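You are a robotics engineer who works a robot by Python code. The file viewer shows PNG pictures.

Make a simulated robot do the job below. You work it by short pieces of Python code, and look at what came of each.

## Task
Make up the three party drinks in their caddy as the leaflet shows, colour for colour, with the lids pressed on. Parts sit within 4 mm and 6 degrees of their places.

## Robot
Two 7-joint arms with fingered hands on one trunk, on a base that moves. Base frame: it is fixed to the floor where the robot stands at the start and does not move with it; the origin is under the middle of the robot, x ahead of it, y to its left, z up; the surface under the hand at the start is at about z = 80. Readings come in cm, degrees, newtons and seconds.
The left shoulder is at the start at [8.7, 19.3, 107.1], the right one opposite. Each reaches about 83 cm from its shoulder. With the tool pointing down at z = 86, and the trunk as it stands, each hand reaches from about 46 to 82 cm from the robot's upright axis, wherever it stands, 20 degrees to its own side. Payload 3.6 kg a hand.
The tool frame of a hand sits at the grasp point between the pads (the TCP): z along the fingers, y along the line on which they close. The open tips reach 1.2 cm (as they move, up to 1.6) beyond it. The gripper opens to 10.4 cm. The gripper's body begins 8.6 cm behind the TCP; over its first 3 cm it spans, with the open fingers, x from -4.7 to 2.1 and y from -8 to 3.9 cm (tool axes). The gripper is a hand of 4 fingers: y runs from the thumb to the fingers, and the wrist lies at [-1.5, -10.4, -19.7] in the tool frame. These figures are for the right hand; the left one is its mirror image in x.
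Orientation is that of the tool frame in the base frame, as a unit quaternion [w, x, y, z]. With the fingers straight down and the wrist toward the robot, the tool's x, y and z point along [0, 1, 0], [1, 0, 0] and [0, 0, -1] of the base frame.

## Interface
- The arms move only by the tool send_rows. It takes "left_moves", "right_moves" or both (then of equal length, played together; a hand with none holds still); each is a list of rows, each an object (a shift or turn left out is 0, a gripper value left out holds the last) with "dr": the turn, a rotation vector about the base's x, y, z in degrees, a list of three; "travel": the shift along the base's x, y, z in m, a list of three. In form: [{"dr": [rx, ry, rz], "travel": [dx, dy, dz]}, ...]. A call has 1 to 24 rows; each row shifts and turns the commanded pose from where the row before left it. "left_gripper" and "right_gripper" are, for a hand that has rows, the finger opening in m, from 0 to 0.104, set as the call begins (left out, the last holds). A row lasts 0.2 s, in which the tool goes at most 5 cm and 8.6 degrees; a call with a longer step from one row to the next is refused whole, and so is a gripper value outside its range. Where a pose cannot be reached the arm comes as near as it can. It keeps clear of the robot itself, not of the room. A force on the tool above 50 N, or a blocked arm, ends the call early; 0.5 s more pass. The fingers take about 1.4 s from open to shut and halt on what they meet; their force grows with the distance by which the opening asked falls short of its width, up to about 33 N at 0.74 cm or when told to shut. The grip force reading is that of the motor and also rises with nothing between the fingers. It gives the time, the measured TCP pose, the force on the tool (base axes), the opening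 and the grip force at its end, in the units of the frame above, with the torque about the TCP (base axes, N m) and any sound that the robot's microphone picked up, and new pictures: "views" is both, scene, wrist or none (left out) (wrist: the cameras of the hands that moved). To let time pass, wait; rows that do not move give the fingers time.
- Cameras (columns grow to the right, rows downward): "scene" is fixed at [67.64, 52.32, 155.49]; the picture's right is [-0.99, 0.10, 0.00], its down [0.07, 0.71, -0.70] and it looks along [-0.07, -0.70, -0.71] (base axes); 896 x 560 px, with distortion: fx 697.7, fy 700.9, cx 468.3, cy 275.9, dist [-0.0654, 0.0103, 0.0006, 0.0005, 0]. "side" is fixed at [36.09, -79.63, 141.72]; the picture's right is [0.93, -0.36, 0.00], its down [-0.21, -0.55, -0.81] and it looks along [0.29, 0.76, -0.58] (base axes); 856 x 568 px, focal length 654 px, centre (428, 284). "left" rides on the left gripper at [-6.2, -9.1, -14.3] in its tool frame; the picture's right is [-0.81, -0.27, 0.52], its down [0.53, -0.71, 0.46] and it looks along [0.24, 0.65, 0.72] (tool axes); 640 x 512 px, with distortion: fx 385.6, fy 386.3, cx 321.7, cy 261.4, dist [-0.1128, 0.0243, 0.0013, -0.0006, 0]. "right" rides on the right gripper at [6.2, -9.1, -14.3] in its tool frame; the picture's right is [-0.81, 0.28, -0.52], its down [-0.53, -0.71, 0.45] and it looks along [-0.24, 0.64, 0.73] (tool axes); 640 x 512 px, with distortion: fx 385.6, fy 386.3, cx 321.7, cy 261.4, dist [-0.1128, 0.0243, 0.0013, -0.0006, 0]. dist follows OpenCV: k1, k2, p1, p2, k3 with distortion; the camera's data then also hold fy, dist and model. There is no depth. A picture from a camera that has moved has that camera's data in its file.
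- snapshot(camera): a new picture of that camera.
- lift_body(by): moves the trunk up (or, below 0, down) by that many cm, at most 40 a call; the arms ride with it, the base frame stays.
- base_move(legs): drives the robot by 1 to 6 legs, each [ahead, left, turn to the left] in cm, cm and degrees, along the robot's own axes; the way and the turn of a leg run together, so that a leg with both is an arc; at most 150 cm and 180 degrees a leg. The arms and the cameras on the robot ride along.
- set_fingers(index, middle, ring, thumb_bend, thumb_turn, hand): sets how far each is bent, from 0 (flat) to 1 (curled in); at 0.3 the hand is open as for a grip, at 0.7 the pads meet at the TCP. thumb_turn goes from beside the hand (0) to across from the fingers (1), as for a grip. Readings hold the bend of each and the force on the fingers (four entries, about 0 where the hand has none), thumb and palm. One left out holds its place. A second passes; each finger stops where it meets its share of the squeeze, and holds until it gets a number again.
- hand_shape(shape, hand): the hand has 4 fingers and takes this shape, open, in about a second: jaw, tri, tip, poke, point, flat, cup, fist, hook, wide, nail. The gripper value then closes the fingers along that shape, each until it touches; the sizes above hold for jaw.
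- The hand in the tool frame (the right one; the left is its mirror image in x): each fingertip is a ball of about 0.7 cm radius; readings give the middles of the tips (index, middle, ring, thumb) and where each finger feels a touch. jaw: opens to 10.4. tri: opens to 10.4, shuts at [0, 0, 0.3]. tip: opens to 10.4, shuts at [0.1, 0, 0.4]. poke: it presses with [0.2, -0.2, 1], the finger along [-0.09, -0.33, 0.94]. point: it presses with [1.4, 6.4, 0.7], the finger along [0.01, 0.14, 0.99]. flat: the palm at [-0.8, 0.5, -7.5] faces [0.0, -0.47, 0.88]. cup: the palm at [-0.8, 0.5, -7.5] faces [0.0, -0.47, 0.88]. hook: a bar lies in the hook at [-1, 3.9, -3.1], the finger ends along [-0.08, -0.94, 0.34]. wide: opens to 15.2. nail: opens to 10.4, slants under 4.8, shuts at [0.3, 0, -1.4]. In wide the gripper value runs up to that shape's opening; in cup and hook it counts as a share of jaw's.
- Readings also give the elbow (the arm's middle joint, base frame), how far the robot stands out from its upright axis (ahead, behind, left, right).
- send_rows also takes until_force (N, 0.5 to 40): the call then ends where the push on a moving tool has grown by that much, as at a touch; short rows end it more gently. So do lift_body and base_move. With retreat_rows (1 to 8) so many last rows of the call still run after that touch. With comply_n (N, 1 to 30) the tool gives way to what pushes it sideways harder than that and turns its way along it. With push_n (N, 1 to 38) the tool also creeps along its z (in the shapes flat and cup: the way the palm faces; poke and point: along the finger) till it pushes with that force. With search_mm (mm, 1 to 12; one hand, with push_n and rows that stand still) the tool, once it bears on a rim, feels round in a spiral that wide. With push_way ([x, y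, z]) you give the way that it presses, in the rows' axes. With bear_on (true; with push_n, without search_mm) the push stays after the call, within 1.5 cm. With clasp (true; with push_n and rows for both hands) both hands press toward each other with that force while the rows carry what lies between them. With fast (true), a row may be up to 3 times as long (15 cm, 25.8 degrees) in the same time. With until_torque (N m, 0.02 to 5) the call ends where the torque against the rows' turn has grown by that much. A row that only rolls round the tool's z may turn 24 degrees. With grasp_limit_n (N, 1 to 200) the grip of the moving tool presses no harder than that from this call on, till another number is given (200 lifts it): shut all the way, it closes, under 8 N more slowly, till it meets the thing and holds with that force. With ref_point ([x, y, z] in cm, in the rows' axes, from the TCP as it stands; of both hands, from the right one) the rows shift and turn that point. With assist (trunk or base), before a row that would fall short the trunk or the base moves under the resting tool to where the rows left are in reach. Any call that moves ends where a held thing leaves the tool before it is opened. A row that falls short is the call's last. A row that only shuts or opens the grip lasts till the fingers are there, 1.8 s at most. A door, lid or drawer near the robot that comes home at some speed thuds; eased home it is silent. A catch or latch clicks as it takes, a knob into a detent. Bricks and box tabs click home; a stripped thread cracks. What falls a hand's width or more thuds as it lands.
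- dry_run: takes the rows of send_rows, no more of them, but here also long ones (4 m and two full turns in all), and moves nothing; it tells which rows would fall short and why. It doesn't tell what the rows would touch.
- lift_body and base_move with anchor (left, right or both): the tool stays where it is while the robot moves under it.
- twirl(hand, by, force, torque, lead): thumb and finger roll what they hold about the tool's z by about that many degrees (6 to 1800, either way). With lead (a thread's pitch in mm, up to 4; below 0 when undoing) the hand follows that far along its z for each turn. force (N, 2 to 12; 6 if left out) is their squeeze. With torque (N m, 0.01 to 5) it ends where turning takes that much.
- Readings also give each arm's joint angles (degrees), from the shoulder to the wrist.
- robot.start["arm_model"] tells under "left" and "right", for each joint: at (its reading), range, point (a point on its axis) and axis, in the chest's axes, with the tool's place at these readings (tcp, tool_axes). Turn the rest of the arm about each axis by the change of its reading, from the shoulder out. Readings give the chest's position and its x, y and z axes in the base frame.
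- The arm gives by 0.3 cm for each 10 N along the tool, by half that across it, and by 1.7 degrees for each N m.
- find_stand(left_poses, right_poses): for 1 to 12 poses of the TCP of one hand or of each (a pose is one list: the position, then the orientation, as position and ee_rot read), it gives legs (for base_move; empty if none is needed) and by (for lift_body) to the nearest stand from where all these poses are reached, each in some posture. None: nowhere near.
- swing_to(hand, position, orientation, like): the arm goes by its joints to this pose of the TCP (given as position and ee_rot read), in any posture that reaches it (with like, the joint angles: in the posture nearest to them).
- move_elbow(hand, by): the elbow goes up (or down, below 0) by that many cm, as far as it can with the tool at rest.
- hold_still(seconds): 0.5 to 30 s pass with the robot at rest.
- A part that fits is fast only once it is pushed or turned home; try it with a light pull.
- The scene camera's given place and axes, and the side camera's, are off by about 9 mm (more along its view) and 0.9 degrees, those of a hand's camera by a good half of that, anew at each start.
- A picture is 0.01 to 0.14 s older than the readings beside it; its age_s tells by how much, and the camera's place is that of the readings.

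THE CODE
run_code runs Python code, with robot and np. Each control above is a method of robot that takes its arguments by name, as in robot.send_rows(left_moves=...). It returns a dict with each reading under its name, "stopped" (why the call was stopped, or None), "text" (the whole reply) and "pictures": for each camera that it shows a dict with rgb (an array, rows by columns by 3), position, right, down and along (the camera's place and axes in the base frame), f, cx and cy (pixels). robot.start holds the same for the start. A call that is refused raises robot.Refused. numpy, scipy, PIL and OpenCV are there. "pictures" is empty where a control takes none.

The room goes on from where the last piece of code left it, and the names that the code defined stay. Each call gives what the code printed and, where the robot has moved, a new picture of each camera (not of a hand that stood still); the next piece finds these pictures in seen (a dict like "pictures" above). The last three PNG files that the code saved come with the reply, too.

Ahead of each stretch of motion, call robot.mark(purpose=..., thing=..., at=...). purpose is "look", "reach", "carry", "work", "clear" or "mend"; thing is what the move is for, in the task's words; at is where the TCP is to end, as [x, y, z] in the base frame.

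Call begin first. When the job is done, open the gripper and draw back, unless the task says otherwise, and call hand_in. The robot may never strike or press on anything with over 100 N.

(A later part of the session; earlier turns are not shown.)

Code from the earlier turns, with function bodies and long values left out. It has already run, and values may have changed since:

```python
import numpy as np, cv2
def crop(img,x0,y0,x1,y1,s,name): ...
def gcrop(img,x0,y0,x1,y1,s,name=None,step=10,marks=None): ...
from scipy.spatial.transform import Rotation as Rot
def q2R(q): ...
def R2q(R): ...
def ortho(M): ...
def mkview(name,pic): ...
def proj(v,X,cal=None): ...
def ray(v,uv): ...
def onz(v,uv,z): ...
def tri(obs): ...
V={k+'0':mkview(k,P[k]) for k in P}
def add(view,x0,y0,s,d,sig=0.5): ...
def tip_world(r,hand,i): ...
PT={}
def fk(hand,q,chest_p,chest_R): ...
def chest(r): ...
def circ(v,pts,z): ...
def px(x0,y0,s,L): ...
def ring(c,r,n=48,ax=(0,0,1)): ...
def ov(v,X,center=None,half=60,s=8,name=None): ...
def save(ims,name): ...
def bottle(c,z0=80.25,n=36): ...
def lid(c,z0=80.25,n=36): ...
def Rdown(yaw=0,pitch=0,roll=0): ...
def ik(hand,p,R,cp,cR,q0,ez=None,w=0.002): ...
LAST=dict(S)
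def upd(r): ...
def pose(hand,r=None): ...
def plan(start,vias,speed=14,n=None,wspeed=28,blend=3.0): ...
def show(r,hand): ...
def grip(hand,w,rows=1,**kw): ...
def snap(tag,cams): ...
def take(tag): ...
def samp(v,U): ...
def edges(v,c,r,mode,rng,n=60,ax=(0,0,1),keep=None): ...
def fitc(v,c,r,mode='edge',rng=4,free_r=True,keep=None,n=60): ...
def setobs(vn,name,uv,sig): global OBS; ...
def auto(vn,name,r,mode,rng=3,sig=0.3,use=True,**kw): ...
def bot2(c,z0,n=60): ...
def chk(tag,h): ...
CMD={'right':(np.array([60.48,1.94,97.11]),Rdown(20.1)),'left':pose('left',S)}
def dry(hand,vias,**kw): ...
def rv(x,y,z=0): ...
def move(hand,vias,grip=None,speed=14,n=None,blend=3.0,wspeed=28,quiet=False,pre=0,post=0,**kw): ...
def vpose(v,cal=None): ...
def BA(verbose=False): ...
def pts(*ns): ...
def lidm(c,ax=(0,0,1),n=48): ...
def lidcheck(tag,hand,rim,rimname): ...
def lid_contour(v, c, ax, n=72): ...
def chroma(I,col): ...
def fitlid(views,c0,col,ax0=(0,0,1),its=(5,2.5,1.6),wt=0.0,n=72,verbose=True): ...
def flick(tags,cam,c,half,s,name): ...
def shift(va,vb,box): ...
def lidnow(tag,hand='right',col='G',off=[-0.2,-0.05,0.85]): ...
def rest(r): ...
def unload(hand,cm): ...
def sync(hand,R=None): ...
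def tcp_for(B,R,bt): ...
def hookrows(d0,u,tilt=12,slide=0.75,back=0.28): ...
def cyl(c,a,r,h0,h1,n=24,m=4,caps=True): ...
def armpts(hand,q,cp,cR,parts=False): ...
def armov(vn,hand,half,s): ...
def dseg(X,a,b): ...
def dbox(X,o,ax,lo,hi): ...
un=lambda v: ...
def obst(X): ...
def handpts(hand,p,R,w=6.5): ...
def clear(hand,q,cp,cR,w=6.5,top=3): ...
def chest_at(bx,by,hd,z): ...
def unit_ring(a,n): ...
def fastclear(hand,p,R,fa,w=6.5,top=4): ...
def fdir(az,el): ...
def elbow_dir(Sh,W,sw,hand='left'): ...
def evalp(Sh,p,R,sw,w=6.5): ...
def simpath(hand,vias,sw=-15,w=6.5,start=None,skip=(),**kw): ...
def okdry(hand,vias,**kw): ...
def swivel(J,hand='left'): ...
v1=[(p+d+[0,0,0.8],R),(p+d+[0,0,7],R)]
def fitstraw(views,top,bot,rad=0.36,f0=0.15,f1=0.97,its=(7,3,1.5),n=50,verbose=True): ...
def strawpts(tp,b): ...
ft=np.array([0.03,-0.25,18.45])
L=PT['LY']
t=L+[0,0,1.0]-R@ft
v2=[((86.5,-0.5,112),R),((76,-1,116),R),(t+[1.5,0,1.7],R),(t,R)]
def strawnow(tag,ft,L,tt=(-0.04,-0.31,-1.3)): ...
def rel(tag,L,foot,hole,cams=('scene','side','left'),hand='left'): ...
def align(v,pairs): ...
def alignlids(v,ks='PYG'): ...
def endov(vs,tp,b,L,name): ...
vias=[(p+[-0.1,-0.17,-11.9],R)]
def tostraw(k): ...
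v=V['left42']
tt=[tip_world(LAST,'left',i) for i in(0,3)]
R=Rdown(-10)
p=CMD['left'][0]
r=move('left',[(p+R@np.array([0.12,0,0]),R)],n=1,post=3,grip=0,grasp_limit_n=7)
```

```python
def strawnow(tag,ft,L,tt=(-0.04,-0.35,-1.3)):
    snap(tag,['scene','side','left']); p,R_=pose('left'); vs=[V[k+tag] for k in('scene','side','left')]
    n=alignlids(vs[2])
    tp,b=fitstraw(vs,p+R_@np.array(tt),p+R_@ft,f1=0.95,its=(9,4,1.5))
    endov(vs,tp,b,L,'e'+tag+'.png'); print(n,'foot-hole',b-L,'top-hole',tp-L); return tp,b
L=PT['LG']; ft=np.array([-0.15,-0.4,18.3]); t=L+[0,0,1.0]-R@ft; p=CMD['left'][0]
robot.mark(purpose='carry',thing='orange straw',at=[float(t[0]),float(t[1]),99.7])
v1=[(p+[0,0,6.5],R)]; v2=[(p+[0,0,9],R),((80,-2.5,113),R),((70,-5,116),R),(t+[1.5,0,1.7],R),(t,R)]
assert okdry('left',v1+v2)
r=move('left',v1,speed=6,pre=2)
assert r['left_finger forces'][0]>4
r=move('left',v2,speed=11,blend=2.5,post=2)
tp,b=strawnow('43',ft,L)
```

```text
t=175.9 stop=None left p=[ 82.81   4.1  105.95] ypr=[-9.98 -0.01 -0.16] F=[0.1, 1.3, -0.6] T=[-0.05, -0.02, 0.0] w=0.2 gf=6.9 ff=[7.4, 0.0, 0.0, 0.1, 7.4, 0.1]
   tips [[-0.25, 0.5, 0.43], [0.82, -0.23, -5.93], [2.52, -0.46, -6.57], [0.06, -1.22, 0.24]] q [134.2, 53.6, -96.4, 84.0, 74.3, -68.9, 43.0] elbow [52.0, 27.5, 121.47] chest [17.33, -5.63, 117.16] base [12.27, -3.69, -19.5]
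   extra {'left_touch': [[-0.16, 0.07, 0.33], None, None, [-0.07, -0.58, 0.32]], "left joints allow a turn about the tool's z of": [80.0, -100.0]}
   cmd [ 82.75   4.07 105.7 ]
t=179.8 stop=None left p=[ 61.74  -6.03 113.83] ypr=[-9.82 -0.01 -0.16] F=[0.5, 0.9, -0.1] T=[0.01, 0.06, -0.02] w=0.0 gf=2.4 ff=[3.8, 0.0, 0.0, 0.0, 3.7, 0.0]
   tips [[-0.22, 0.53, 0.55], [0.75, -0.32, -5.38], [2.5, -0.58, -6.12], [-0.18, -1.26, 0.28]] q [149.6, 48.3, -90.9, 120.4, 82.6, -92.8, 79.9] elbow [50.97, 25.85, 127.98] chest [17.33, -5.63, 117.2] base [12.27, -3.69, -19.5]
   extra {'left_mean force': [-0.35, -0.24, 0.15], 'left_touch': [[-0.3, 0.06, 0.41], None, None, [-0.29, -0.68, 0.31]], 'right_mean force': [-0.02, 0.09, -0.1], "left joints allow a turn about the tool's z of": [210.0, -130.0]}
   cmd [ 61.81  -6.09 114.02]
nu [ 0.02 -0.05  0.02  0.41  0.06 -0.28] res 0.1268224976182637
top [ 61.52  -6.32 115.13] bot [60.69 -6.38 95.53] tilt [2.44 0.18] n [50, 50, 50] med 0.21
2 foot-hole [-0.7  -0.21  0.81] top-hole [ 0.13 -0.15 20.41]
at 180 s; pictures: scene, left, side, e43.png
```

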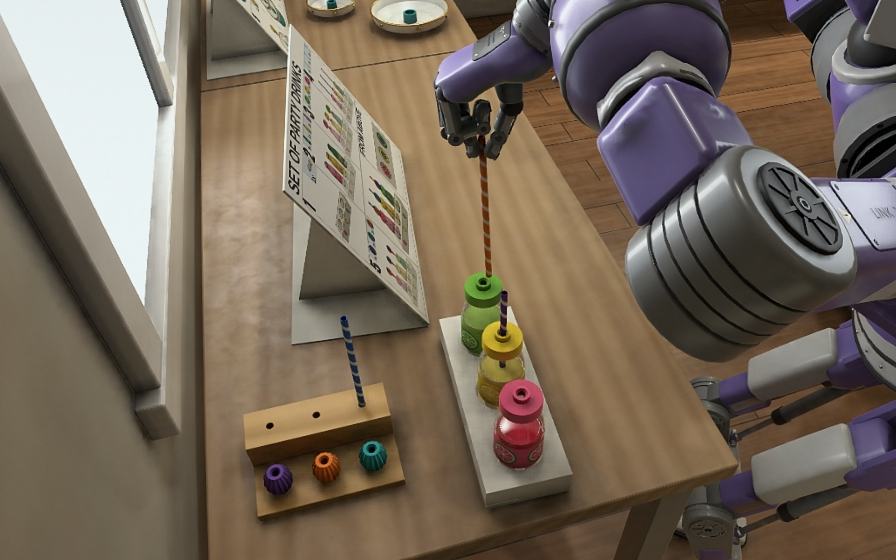

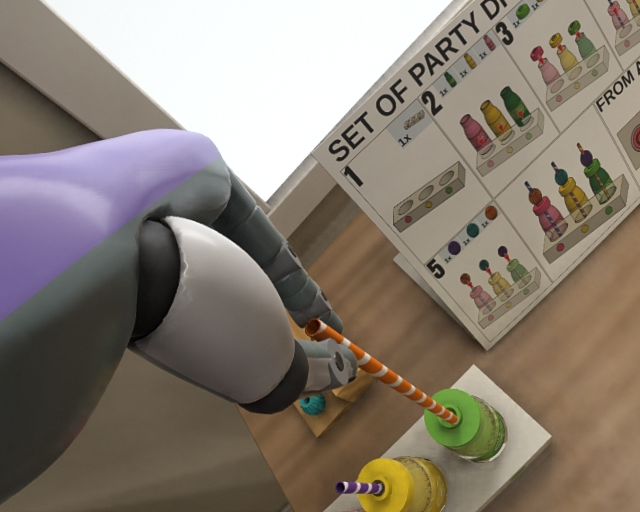

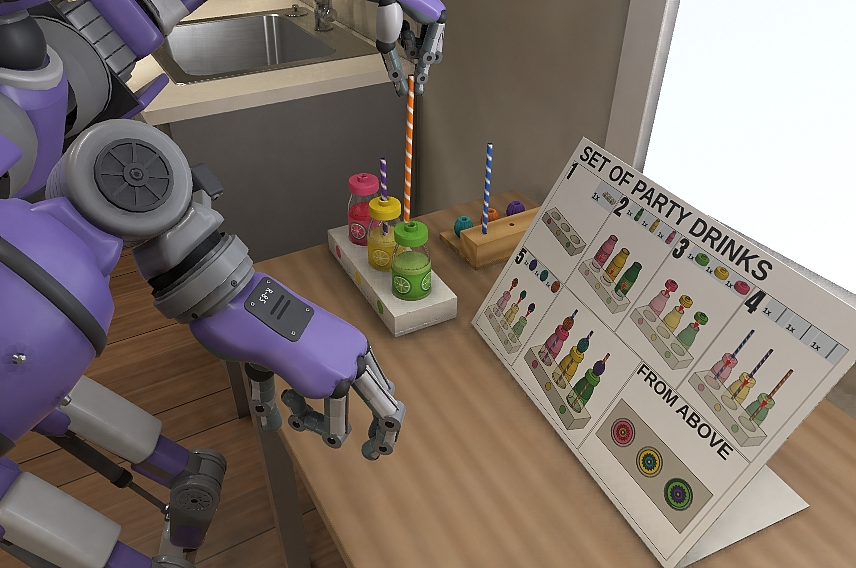

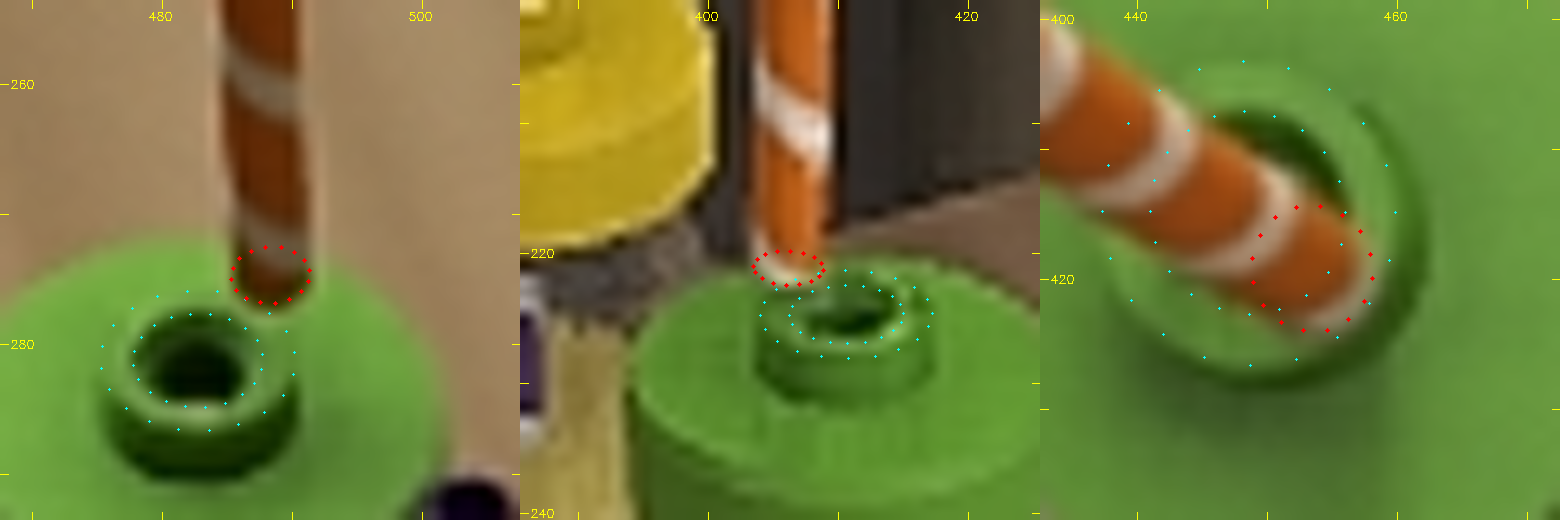

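```python
def upright(tp,b,L,dz=-0.3):
    p,_=pose('left'); a=un(tp-b); w=np.cross(a,[0,0,1.]); Q=Rot.from_rotvec(w).as_matrix()
    b2=p+Q@(b-p); d=np.r_[(L-b2)[:2],dz]; Rm=pose('left')[1]
    ftn=Rm.T@(b-p); ttn=Rm.T@(tp-p)
    r=move('left',[(CMD['left'][0]+d,Q@CMD['left'][1])],n=3,post=2); return ftn,ttn
ft,tt=upright(tp,b,L,dz=-0.2)
tp,b=strawnow('44',ft,L,tt)
```

```text
t=180.9 stop=None left p=[ 61.76  -5.82 113.89] ypr=[-9.83 -2.07  0.5 ] F=[-0.5, 0.6, -0.5] T=[0.0, 0.01, 0.0] w=0.0 gf=2.8 ff=[3.9, 0.0, 0.0, 0.0, 3.5, 0.0]
   tips [[-0.22, 0.53, 0.55], [0.75, -0.32, -5.38], [2.5, -0.58, -6.12], [-0.18, -1.26, 0.28]] q [149.7, 48.8, -91.2, 122.5, 80.4, -93.0, 81.0] elbow [50.78, 25.76, 127.96] chest [17.33, -5.63, 117.2] base [12.27, -3.69, -19.5]
   extra {'left_mean force': [-0.27, 0.37, 0.26], 'left_touch': [[-0.3, -0.02, 0.47], None, None, [-0.28, -0.72, 0.36]], 'right_mean force': [0.13, -0.17, -0.07], "left joints allow a turn about the tool's z of": [210.0, -130.0]}
   cmd [ 61.73  -5.94 113.82]
nu [ 0.01 -0.01  0.    0.12  0.03 -0.06] res 0.029569828664648412
top [ 61.49  -6.24 115.18] bot [61.41 -6.13 95.56] tilt [ 0.23 -0.33] n [50, 50, 50] med 0.21
1 foot-hole [0.02 0.04 0.84] top-hole [ 0.1  -0.07 20.46]
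at 181 s; pictures: scene, side, e44.png
```

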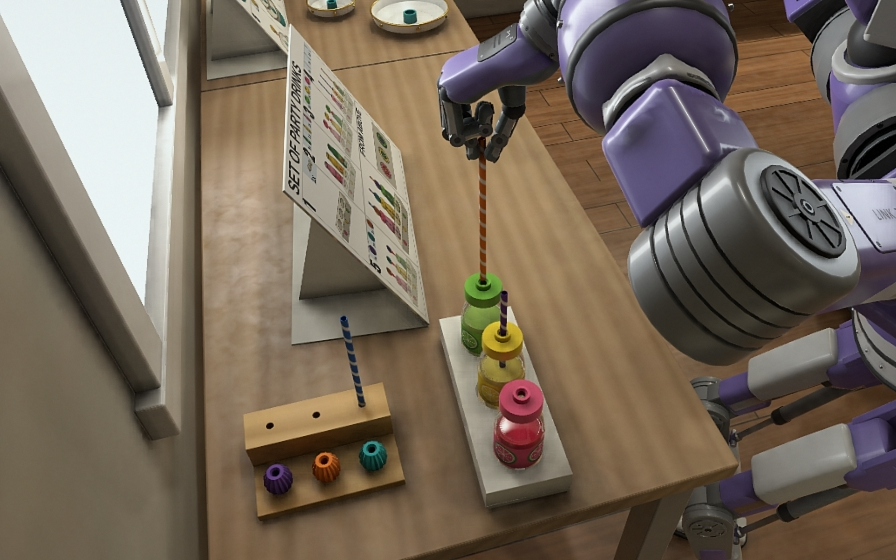

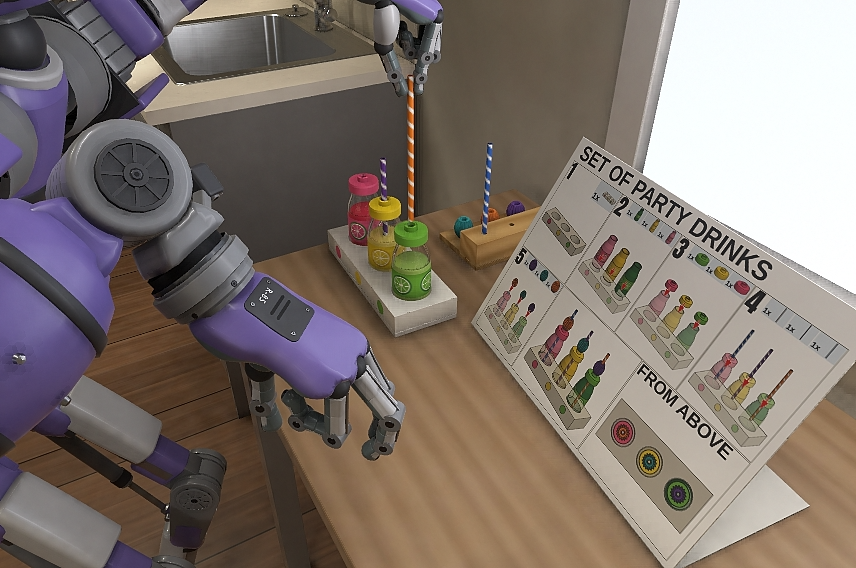

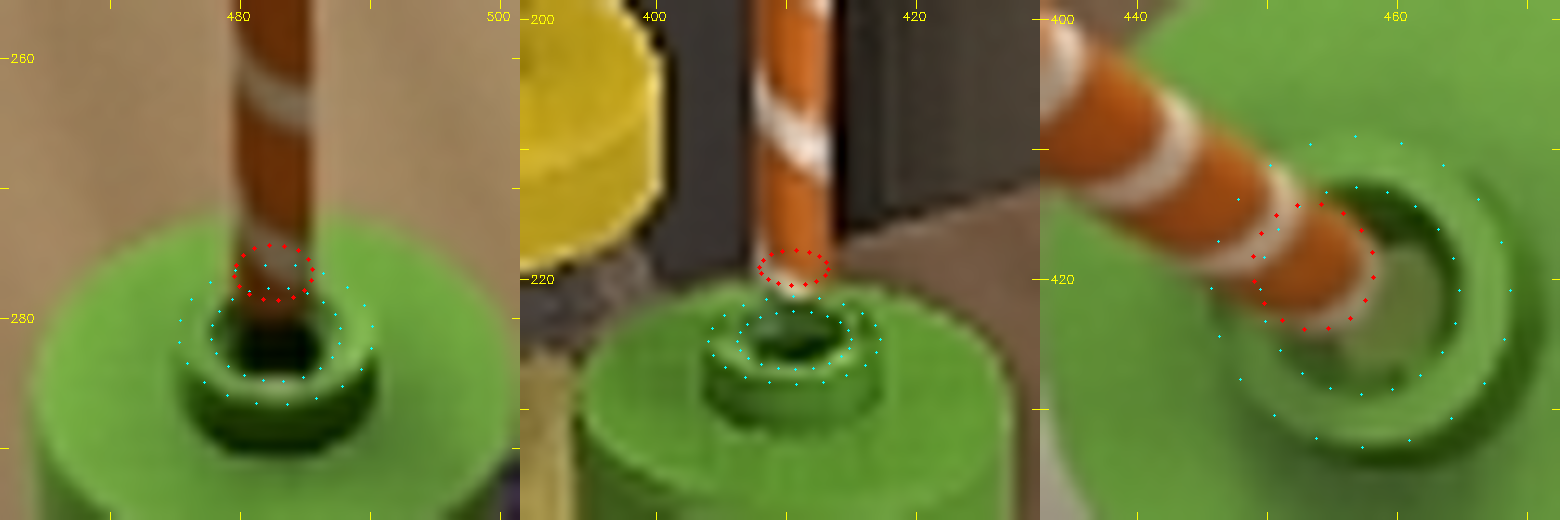

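```python
p,Rc=CMD['left']; vias=[(p+[-0.02,-0.08,-0.4],Rc),(p+[-0.06,-0.02,-14.7],Rc)]
assert okdry('left',vias)
r=move('left',vias,n=24,blend=0.2,until_force=2.2)
```

```text
t=187.7 stop=stopped in row 24 (left hand): the force on the tool changed by as much as was asked; the commanded pose now lies on the row's line, as far along as the tool got left p=[61.65 -5.87 99.83] ypr=[-9.83 -2.07  0.5 ] F=[-0.1, 0.4, 0.8] T=[0.03, 0.01, 0.0] w=0.04 gf=4.2 ff=[4.0, 0.0, 0.1, 0.0, 4.1, 0.0]
   tips [[-0.11, 0.57, 0.52], [0.8, -0.25, -5.55], [2.5, -0.58, -6.12], [0.01, -1.1, 0.32]] q [135.4, 50.7, -102.4, 132.3, 59.0, -85.0, 93.3] elbow [52.54, 25.82, 122.25] chest [17.32, -5.62, 117.19] base [12.27, -3.69, -19.5]
   extra {'left_touch': [[-0.25, 0.09, 0.42], None, None, [-0.21, -0.63, 0.29]], "left joints allow a turn about the tool's z of": [240.0, -90.0], 'stopped in row 24 (left hand)': "the force on the tool changed by as much as was asked; the commanded pose now lies on the row's line, as far along as the tool got"}
   cmd [61.67 -5.96 99.83]
at 188 s; pictures: scene, left, side
```

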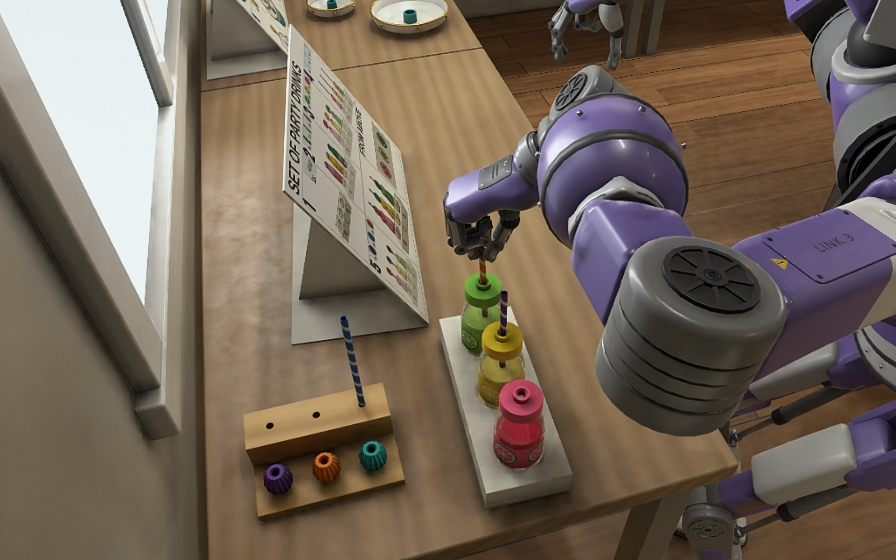

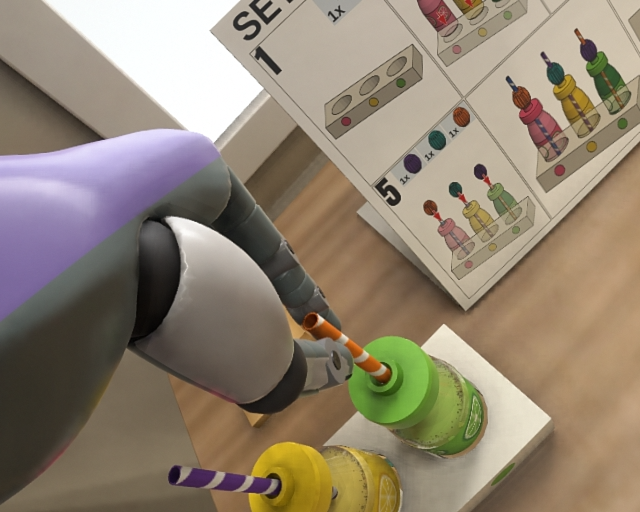

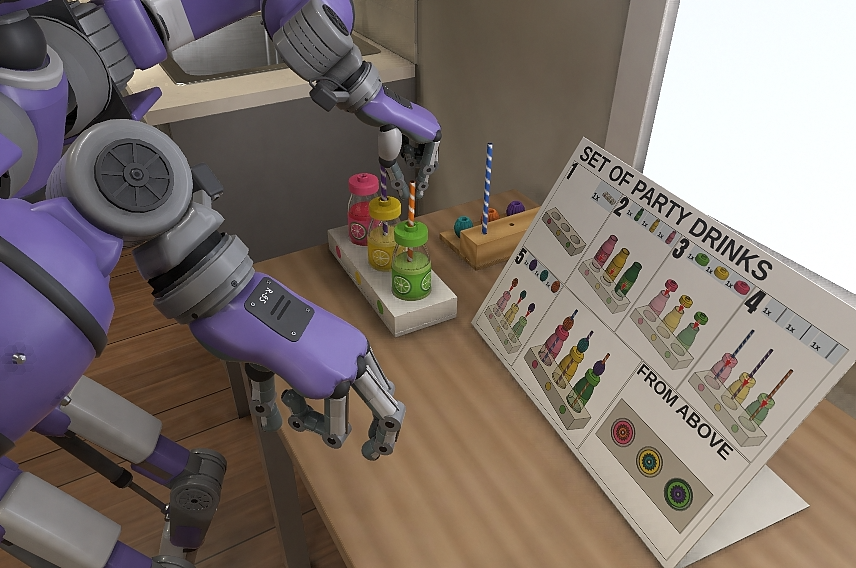

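```python
take('45')
robot.mark(purpose='clear',thing='orange straw',at=[61.7,-6,105])
r=grip('left',2.8)
R=Rdown(-10); p,Rc=CMD['left']; s=PT['sBt']+R@np.array([0.06,0.15,0])
vias=[((p[0],p[1],105),Rc),((s[0],s[1],105),R),((s[0],s[1],99.2),R)]
assert okdry('left',vias)
robot.mark(purpose='reach',thing='blue straw',at=[float(s[0]),float(s[1]),99.2])
r=move('left',vias,speed=12,blend=2.2,post=2)
snap('46',['left']); v=V['left46']
tt=[tip_world(LAST,'left',i) for i in(0,3)]
ov(v,np.vstack([ring(PT['sBt'],.36,12),ring(PT['sBb'],.36,12),tt,np.linspace(*tt,9)]),center=(370,360),half=90,s=6,name='a46.png');
```

```text
t=189.3 stop=None left p=[61.65 -5.87 99.84] ypr=[-9.83 -2.07  0.5 ] F=[-0.2, -0.3, -1.0] T=[-0.01, 0.02, -0.03] w=2.71 gf=0.0 ff=[0.0, 0.0, 0.0, 0.1, 0.0, 0.0]
   tips [[0.05, 2.16, 0.37], [0.82, -0.44, -4.77], [2.5, -0.66, -5.55], [0.02, -2.22, 0.33]] q [135.4, 50.7, -102.4, 132.3, 59.0, -84.9, 93.3] elbow [52.69, 26.05, 121.96] chest [17.33, -5.62, 117.19] base [12.27, -3.69, -19.5]
   extra {'left_mean force': [0.0, -0.2, 0.07], 'right_mean force': [-0.05, -0.1, -0.1], "left joints allow a turn about the tool's z of": [240.0, -90.0]}
t=192.8 stop=None left p=[77.17  3.24 99.38] ypr=[-9.98  0.09  0.07] F=[-0.7, -0.2, -0.1] T=[-0.01, -0.01, 0.01] w=2.7 gf=0.1 ff=[0.1, 0.1, 0.0, 0.0, 0.1, 0.1]
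   tips [[0.0, 2.09, 0.42], [0.75, -0.27, -4.66], [2.5, -0.66, -5.55], [0.02, -2.22, 0.33]] q [131.5, 60.0, -100.3, 102.0, 66.0, -67.1, 57.2] elbow [50.69, 30.25, 119.17] chest [17.51, -5.61, 116.78] base [12.27, -3.69, -19.5]
   extra {'left_mean force': [-0.03, 0.38, -0.26], 'right_mean force': [0.23, -0.03, 0.1], "left joints allow a turn about the tool's z of": [120.0, -130.0]}
   cmd [77.21  3.04 99.2 ]
at 193 s; pictures: scene, left, side, a46.png
```

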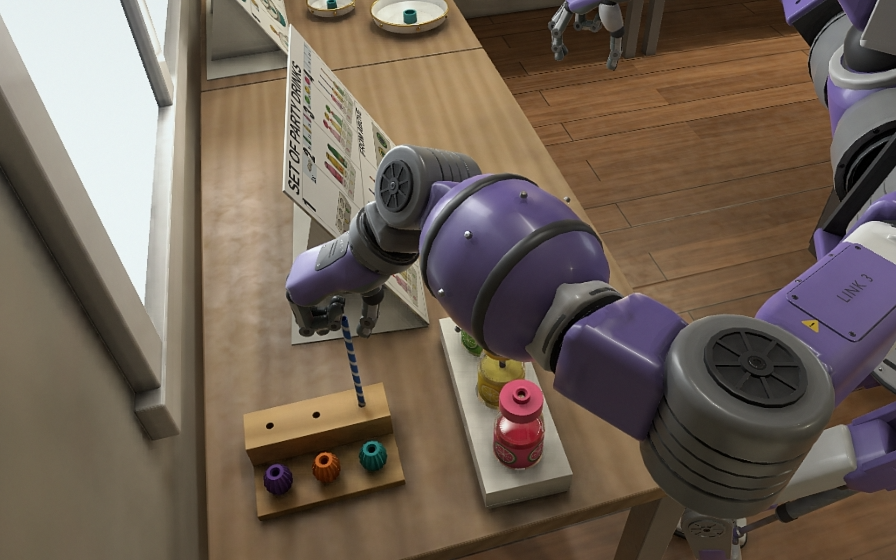

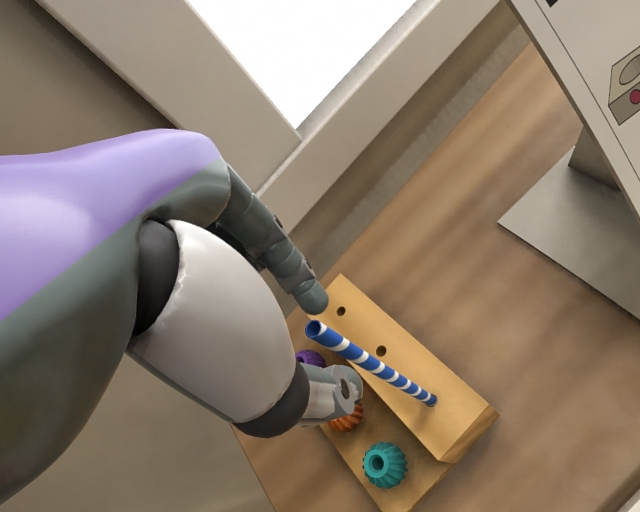

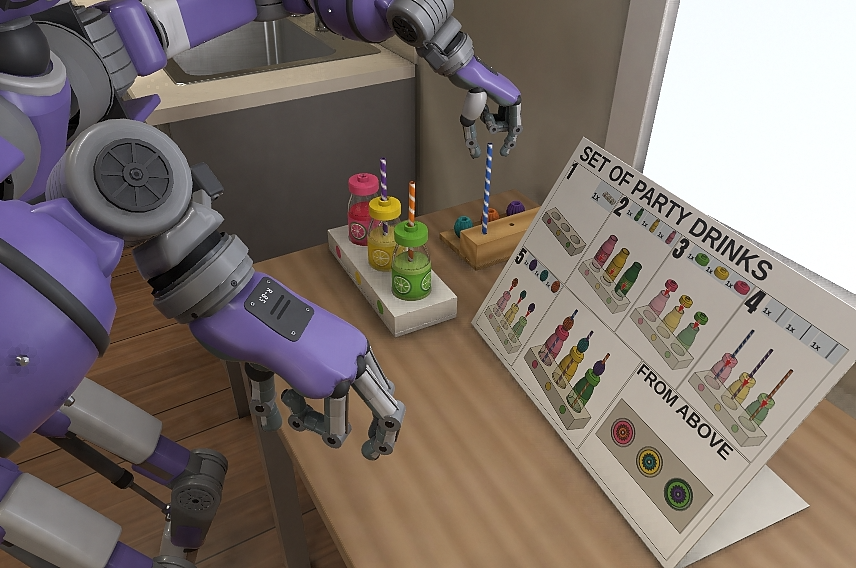

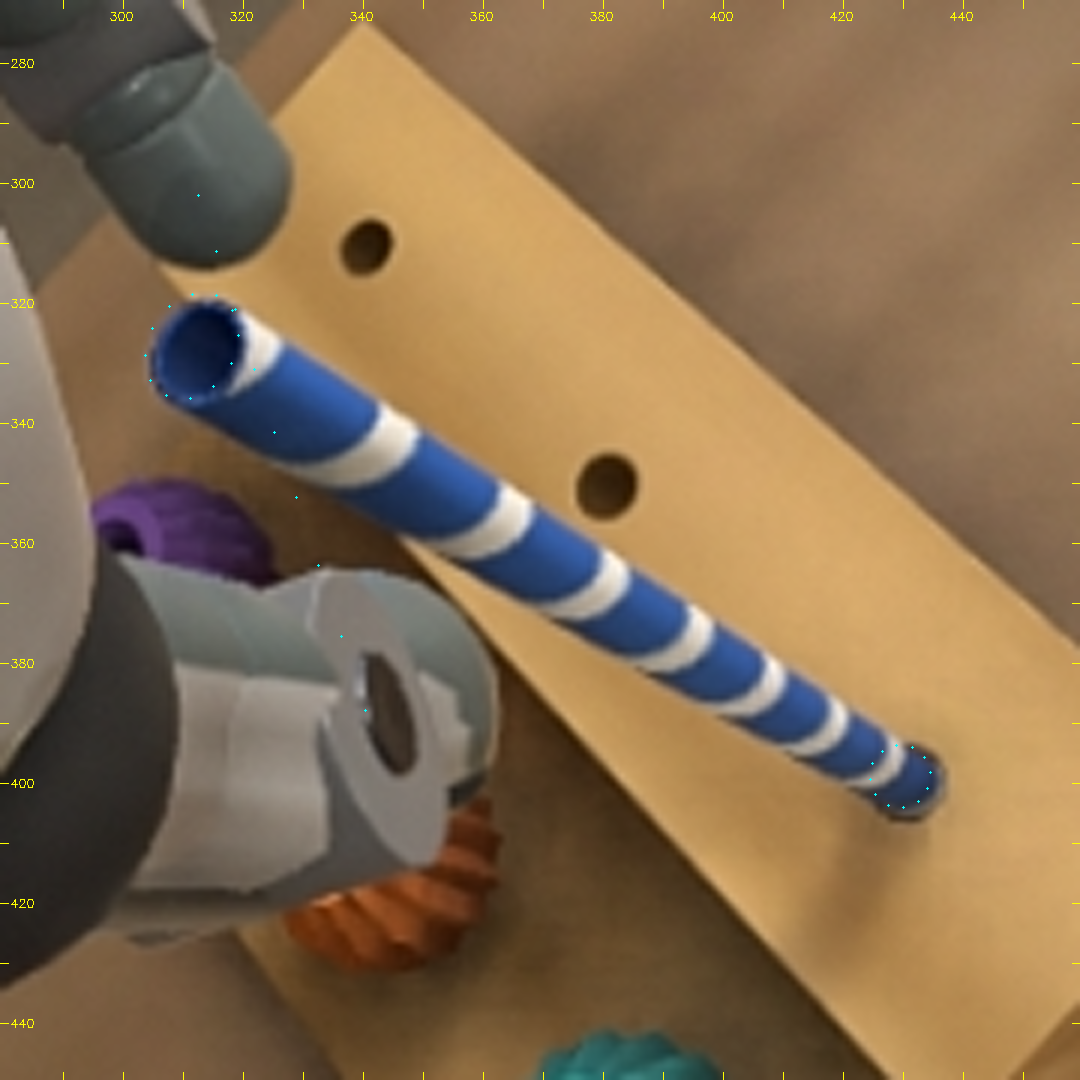

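```python
p=CMD['left'][0]
r=move('left',[(p+R@np.array([-0.25,0.15,0.15]),R)],n=2,post=1)
r=grip('left',0,rows=3,grasp_limit_n=7)
assert r['left_finger forces'][0]>4 and r['left_fingertips'][0][1]-r['left_fingertips'][3][1]>1.6
L=PT['LP']; R2=Rdown(-30); ft=np.array([-0.1,-0.4,18.4]); t=L+[0,0,1.1]-R2@ft; p=CMD['left'][0]
robot.mark(purpose='carry',thing='blue straw',at=[float(t[0]),float(t[1]),99.7])
v1=[(p+[0,0,6.5],R)]; v2=[(p+[0,0,9],R),((70,8.5,116),Rdown(-22)),(t+[1.5,0,1.7],R2),(t,R2)]
assert okdry('left',v1+v2+[(t-[0,0,14.8],R2)])
r=move('left',v1,speed=6)
assert r['left_finger forces'][0]>3
r=move('left',v2,speed=11,blend=2.5,post=2)
tp,b=strawnow('47',ft,L)
```

```text
t=193.5 stop=None left p=[77.32  2.84 98.95] ypr=[-9.98  0.16 -0.01] F=[0.4, 0.1, 0.4] T=[-0.01, 0.02, -0.02] w=2.7 gf=0.2 ff=[0.1, 0.0, 0.1, 0.0, 0.0, 0.0]
   tips [[0.0, 2.09, 0.42], [0.75, -0.27, -4.66], [2.5, -0.66, -5.55], [0.02, -2.22, 0.33]] q [131.0, 59.4, -100.3, 101.5, 65.7, -66.8, 57.5] elbow [50.87, 29.89, 119.09] chest [17.51, -5.61, 116.78] base [12.27, -3.69, -19.5]
   extra {"left joints allow a turn about the tool's z of": [120.0, -130.0]}
   cmd [77.32  2.77 99.05]
t=195.6 stop=None left p=[77.31  2.84 98.96] ypr=[-9.98  0.09  0.07] F=[-0.3, -0.4, -0.2] T=[-0.02, -0.01, -0.01] w=0.01 gf=6.8 ff=[6.9, 0.1, 0.0, 0.1, 7.3, 0.0]
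   tips [[-0.19, 0.5, 0.49], [0.84, -0.22, -5.53], [2.52, -0.58, -6.45], [0.0, -1.16, 0.26]] q [131.1, 59.4, -100.3, 101.5, 65.7, -66.8, 57.5] elbow [50.87, 29.89, 119.09] chest [17.51, -5.61, 116.78] base [12.27, -3.69, -19.5]
   extra {'left_mean force': [0.13, -0.01, 0.1], 'left_touch': [[-0.08, 0.09, 0.45], None, None, [0.1, -0.68, 0.32]], 'right_mean force': [0.13, 0.09, 0.11], "left joints allow a turn about the tool's z of": [120.0, -130.0]}
t=197.6 stop=None left p=[ 77.35   2.95 105.64] ypr=[-9.98  0.07 -0.09] F=[-0.1, 0.2, 0.1] T=[0.03, -0.01, -0.02] w=0.01 gf=6.7 ff=[7.3, 0.1, 0.0, 0.0, 7.2, 0.1]
   tips [[-0.19, 0.5, 0.49], [0.79, -0.16, -5.87], [2.66, -0.36, -6.64], [-0.12, -1.07, 0.22]] q [138.8, 58.0, -98.4, 99.0, 72.8, -73.1, 52.9] elbow [50.68, 29.49, 121.64] chest [17.47, -5.65, 116.54] base [12.27, -3.69, -19.5]
   extra {'left_touch': [[-0.03, 0.11, 0.42], None, None, [0.09, -0.56, 0.22]], "left joints allow a turn about the tool's z of": [110.0, -120.0]}
   cmd [ 77.32   2.77 105.55]
t=200.9 stop=None left p=[ 59.67  10.3  114.28] ypr=[-29.84   0.04   0.16] F=[0.7, -0.8, -0.2] T=[-0.02, 0.01, 0.0] w=0.01 gf=6.5 ff=[6.8, 0.1, 0.1, 0.1, 6.7, 0.0]
   tips [[-0.19, 0.5, 0.49], [0.79, -0.16, -5.87], [2.66, -0.36, -6.64], [-0.12, -1.07, 0.22]] q [152.3, 83.6, -83.8, 126.7, 96.0, -88.3, 34.6] elbow [40.42, 38.9, 119.15] chest [17.33, -5.65, 116.43] base [12.27, -3.69, -19.5]
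   extra {'left_mean force': [0.24, -0.18, -0.26], 'left_touch': [[0.0, 0.12, 0.41], None, None, [0.06, -0.64, 0.29]], 'right_mean force': [-0.02, 0.14, -0.17], "left joints allow a turn about the tool's z of": [140.0, -60.0]}
   cmd [ 59.65  10.12 114.22]
nu [ 0.02 -0.01 -0.01  0.08  0.15 -0.17] res 0.05958245048645949
top [ 59.69  10.39 115.58] bot [58.24 11.48 95.88] tilt [ 4.22 -3.15] n [50, 50, 45] med 0.21
3 foot-hole [-1.01  1.25  1.16] top-hole [ 0.44  0.16 20.86]
at 201 s; pictures: scene, left, side, e47.png
```

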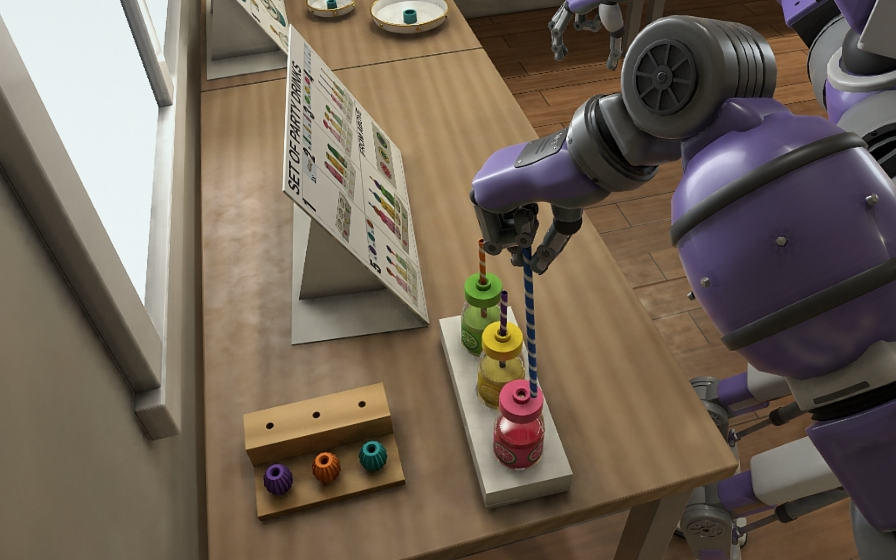

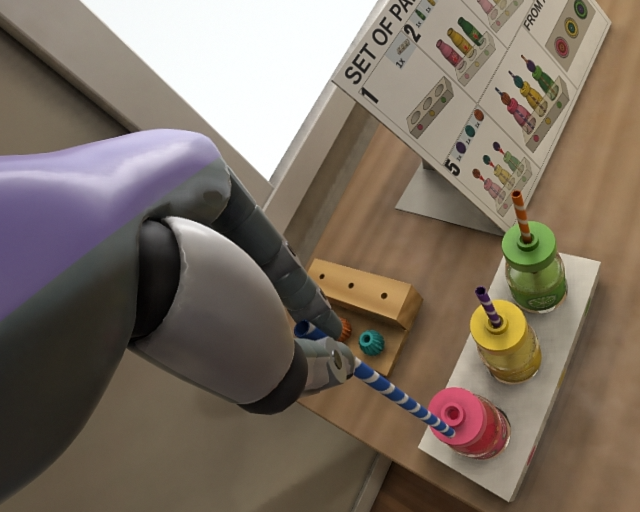

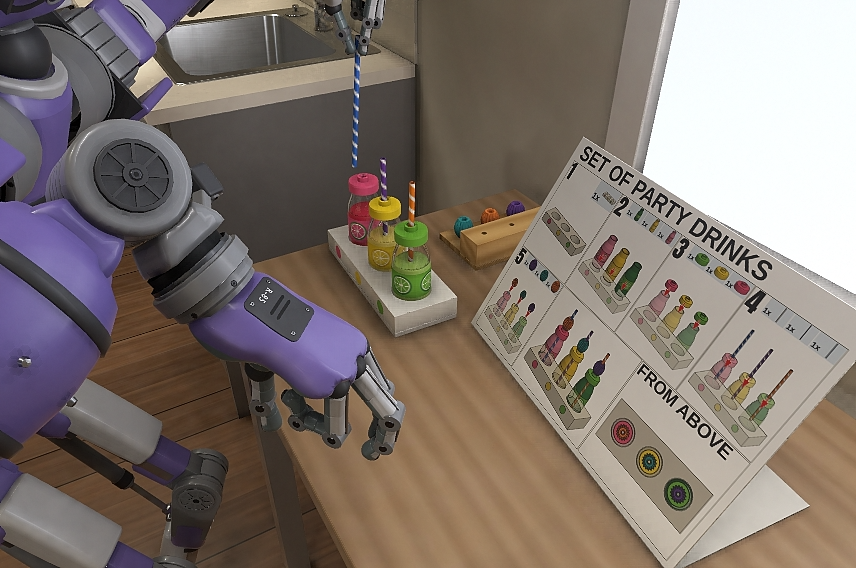

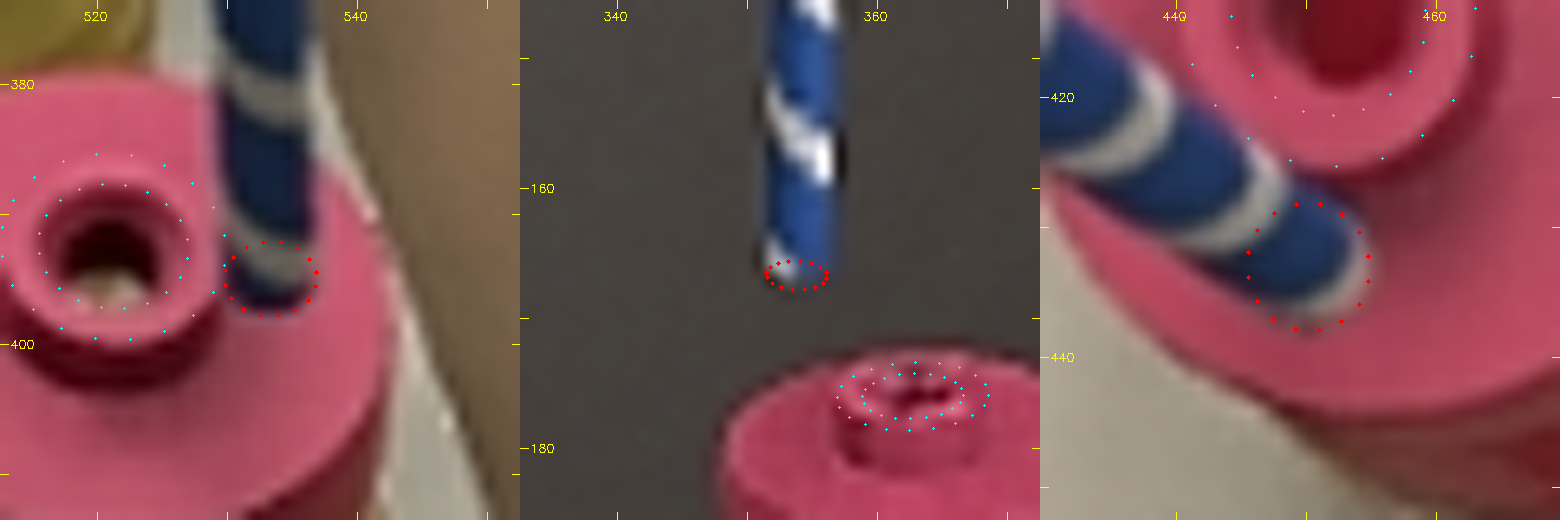

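```python
ft,tt=upright(tp,b,L,dz=-0.3)
tp,b=strawnow('48',ft,L,tt)
p,Rc=CMD['left']; print(okdry('left',[(p+[0,0,-15],Rc)]))
```

```text
t=202.0 stop=None left p=[ 59.2    9.99 113.8 ] ypr=[-29.82  -5.1   -0.57] F=[0.5, -0.3, 0.3] T=[-0.02, -0.01, 0.0] w=0.01 gf=7.0 ff=[6.7, 0.1, 0.1, 0.0, 6.8, 0.1]
   tips [[-0.19, 0.5, 0.49], [0.79, -0.16, -5.87], [2.66, -0.36, -6.64], [-0.12, -1.07, 0.22]] q [151.7, 87.6, -83.2, 131.5, 93.7, -83.4, 35.9] elbow [38.86, 40.54, 118.23] chest [17.33, -5.65, 116.43] base [12.27, -3.69, -19.5]
   extra {'left_mean force': [-0.07, -0.2, 0.01], 'left_touch': [[0.03, 0.13, 0.37], None, None, [0.01, -0.66, 0.38]], 'right_mean force': [0.1, -0.21, 0.07], "left joints allow a turn about the tool's z of": [150.0, -70.0]}
   cmd [ 59.3    9.88 113.92]
nu [ 0.04 -0.01  0.04  0.06  0.09 -0.14] res 0.22348957173426243
top [ 59.17  10.06 115.09] bot [59.16 10.11 95.31] tilt [ 0.03 -0.13] n [50, 50, 46] med 0.2
3 foot-hole [-0.09 -0.12  0.59] top-hole [-0.08 -0.17 20.37]
True
at 202 s; pictures: scene, left, side, e48.png
```

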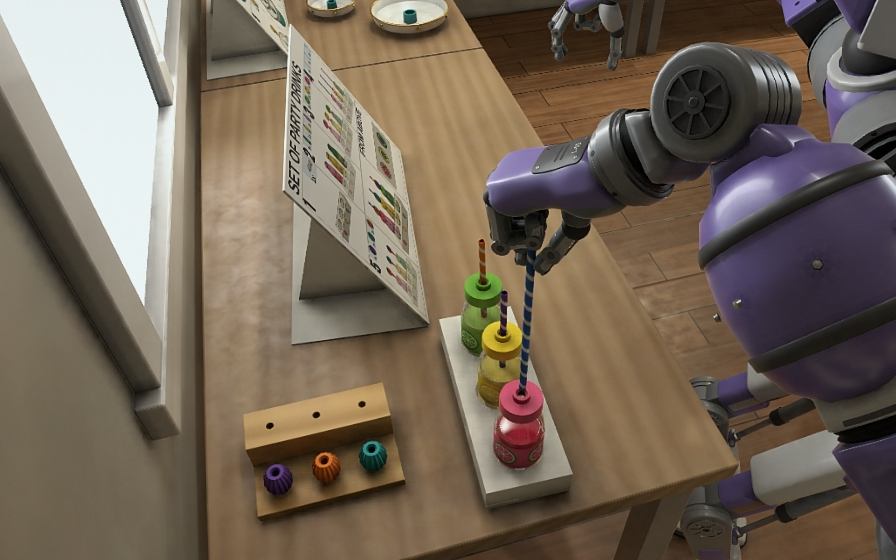

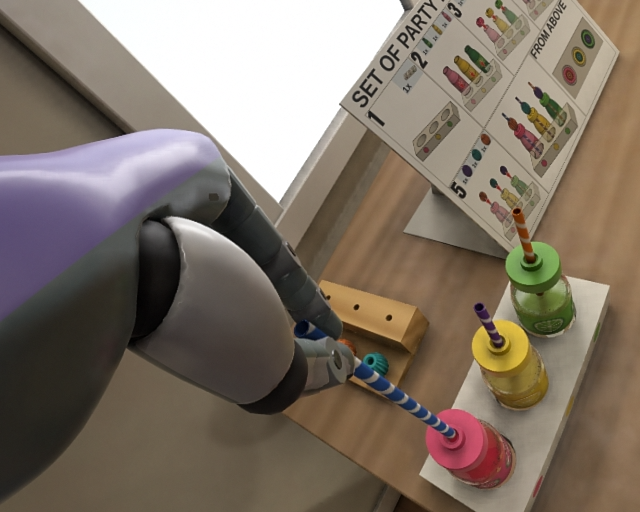

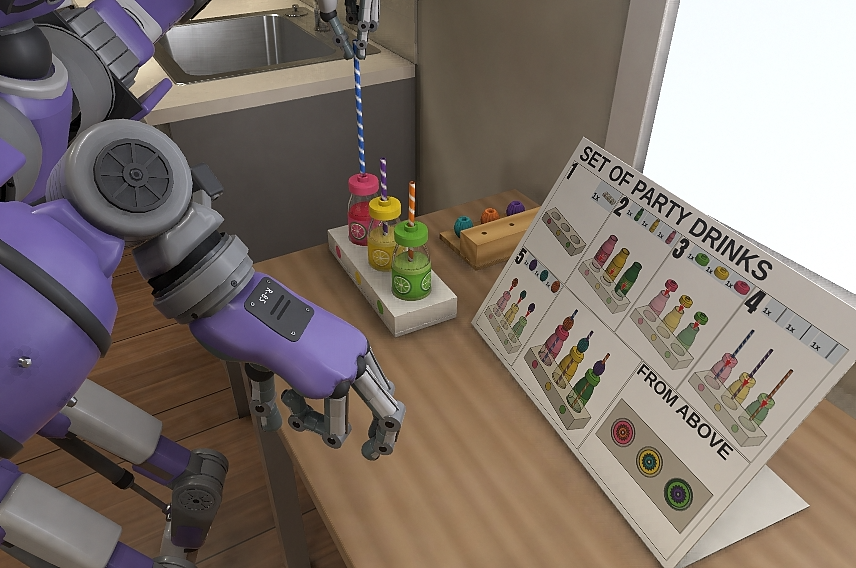

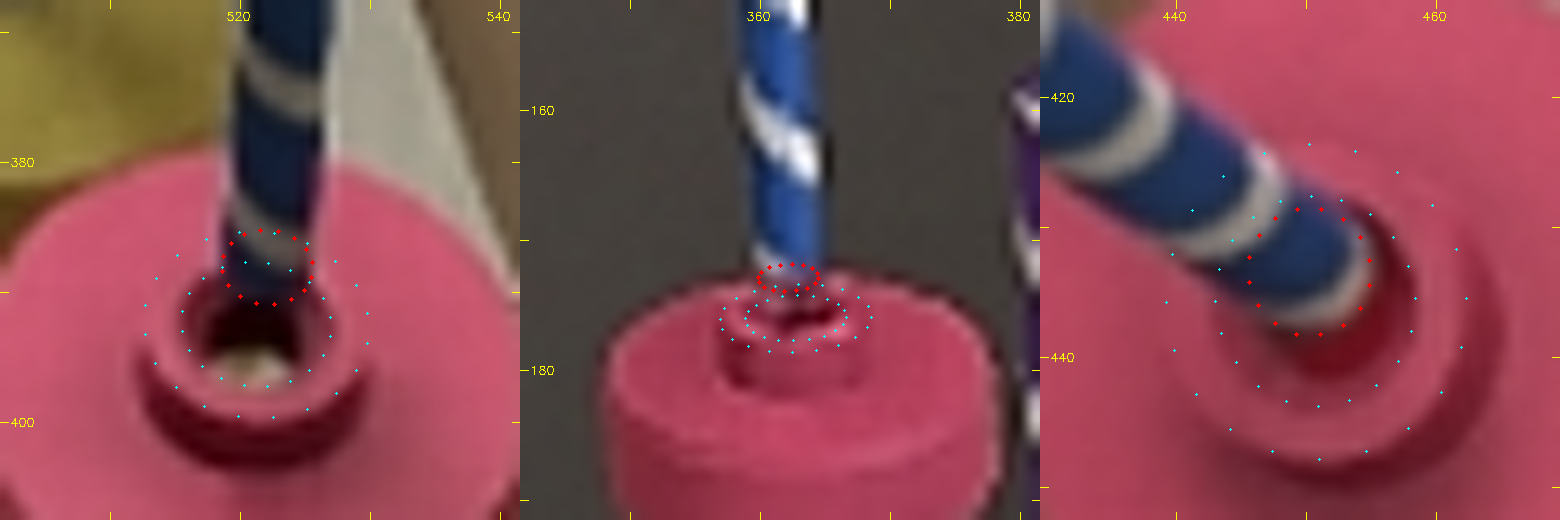

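```python
p,Rc=CMD['left']
print(p, pose('left')[0])
robot.mark(purpose="carry", thing="blue straw into pink bottle", at=[59.4,10.0,99.6])
r=move('left',[(p+np.array([0.08,0.11,-0.3]),Rc),(p+np.array([0.08,0.14,-14.8]),Rc)],n=24,blend=0.2,until_force=2.2)
print(r['text'][:1500])
```

```text
[ 59.3    9.88 113.92] [ 59.2    9.99 113.8 ]
t=208.8 stop=stopped in row 24 (left hand): the force on the tool changed by as much as was asked; the commanded pose now lies on the row's line, as far along as the tool got left p=[59.24 10.01 99.69] ypr=[-29.82  -5.1   -0.57] F=[-0.4, 0.3, 0.7] T=[0.0, 0.0, 0.03] w=0.15 gf=6.8 ff=[7.1, 0.1, 0.0, 0.1, 7.0, 0.1]
   tips [[-0.27, 0.65, 0.55], [0.79, -0.16, -5.87], [2.66, -0.36, -6.64], [-0.07, -1.01, 0.3]] q [132.9, 98.0, -95.2, 142.3, 70.7, -62.0, 39.3] elbow [34.55, 41.87, 114.8] chest [17.32, -5.65, 116.43] base [12.27, -3.69, -19.5]
   extra {'left_touch': [[-0.08, 0.15, 0.33], None, None, [0.01, -0.44, 0.29]], "left joints allow a turn about the tool's z of": [220.0, 0.0], 'stopped in row 24 (left hand)': "the force on the tool changed by as much as was asked; the commanded pose now lies on the row's line, as far along as the tool got"}
   cmd [59.38 10.02 99.69]
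time: 208.8
left_position: [59.24, 10.01, 99.69]
left_ee_rot: [0.041, 0.865, 0.501, 0.018]
left_wrist_force: [-0.4, 0.3, 0.7]
left_wrist_torque: [0.0, 0.0, 0.03]
left_grip_width: 0.15
left_grip_force: 6.8
left_shape: tip
left_bend: [0.69, 1.0, 1.0, 0.67, 1.0]
left_finger forces: [7.1, 0.1, 0.0, 0.1, 7.0, 0.1]
left_fingertips: [[-0.27, 0.65, 0.55], [0.79, -0.16, -5.87], [2.66, -0.36, -6.64], [-0.07, -1.01, 0.3]]
left_touch: [[-0.08, 0.15, 0.33], -, -, [0.01, -0.44, 0.29]]
left_joint angles: [132.9, 98.0, -95.2, 142.3, 70.7, -62.0, 39.3]
left_elbow: [34.55, 41.87, 114.8]
right_position: [40.95, -44.6, 102.41]
right_ee_rot: [-0.005, 0.879, 0.478, -0.002]
right_wrist_force: [0.2, 0.8, -0.5]
right_wrist_torque: [0.01, -0.02, 0.01]
right_grip_width: 6.79
right_grip_force: 0.1
right_shape: tri
right_bend: [0.44, 0.44, 0.95, 0.44, 0.99]
right_finger forces: [0.0, 0.1, 0.0, 0.1, 0.0, 0.0]
right_fingertips: [[0.93, 4.07, 0.42], [-0.89, 4.02, 0.45], [-2.49, -0.74, -5.6], [-0.02, -4.01, 0.28]]
right_joint angles: [72.0, 79.3, -22.5, 141.5, -113.2, 95.6, -114.6]
right_elbow: [8.78, -55.4, 112.35]
left joints allow a turn about the tool's z of: [220.0, 0.0]
trunk travel left (down, up): [-38.8, 14.8]
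robot x, y, heading: [12.27, -3.69, -19.5]
stands out: [47.4, 26.2, 57.2, 56.9]
chest position: [17.32, -5.65, 116.43]
chest axes: [[0.8242, -0.2886, -0.4872], [0.3306, 0.9438, 0.0001], [0.4598, -0.1611, 0.8733]]
stopped in row 24 (left hand): the force on the tool changed by as much as was as
at 209 s; pictures: scene, left, side
```

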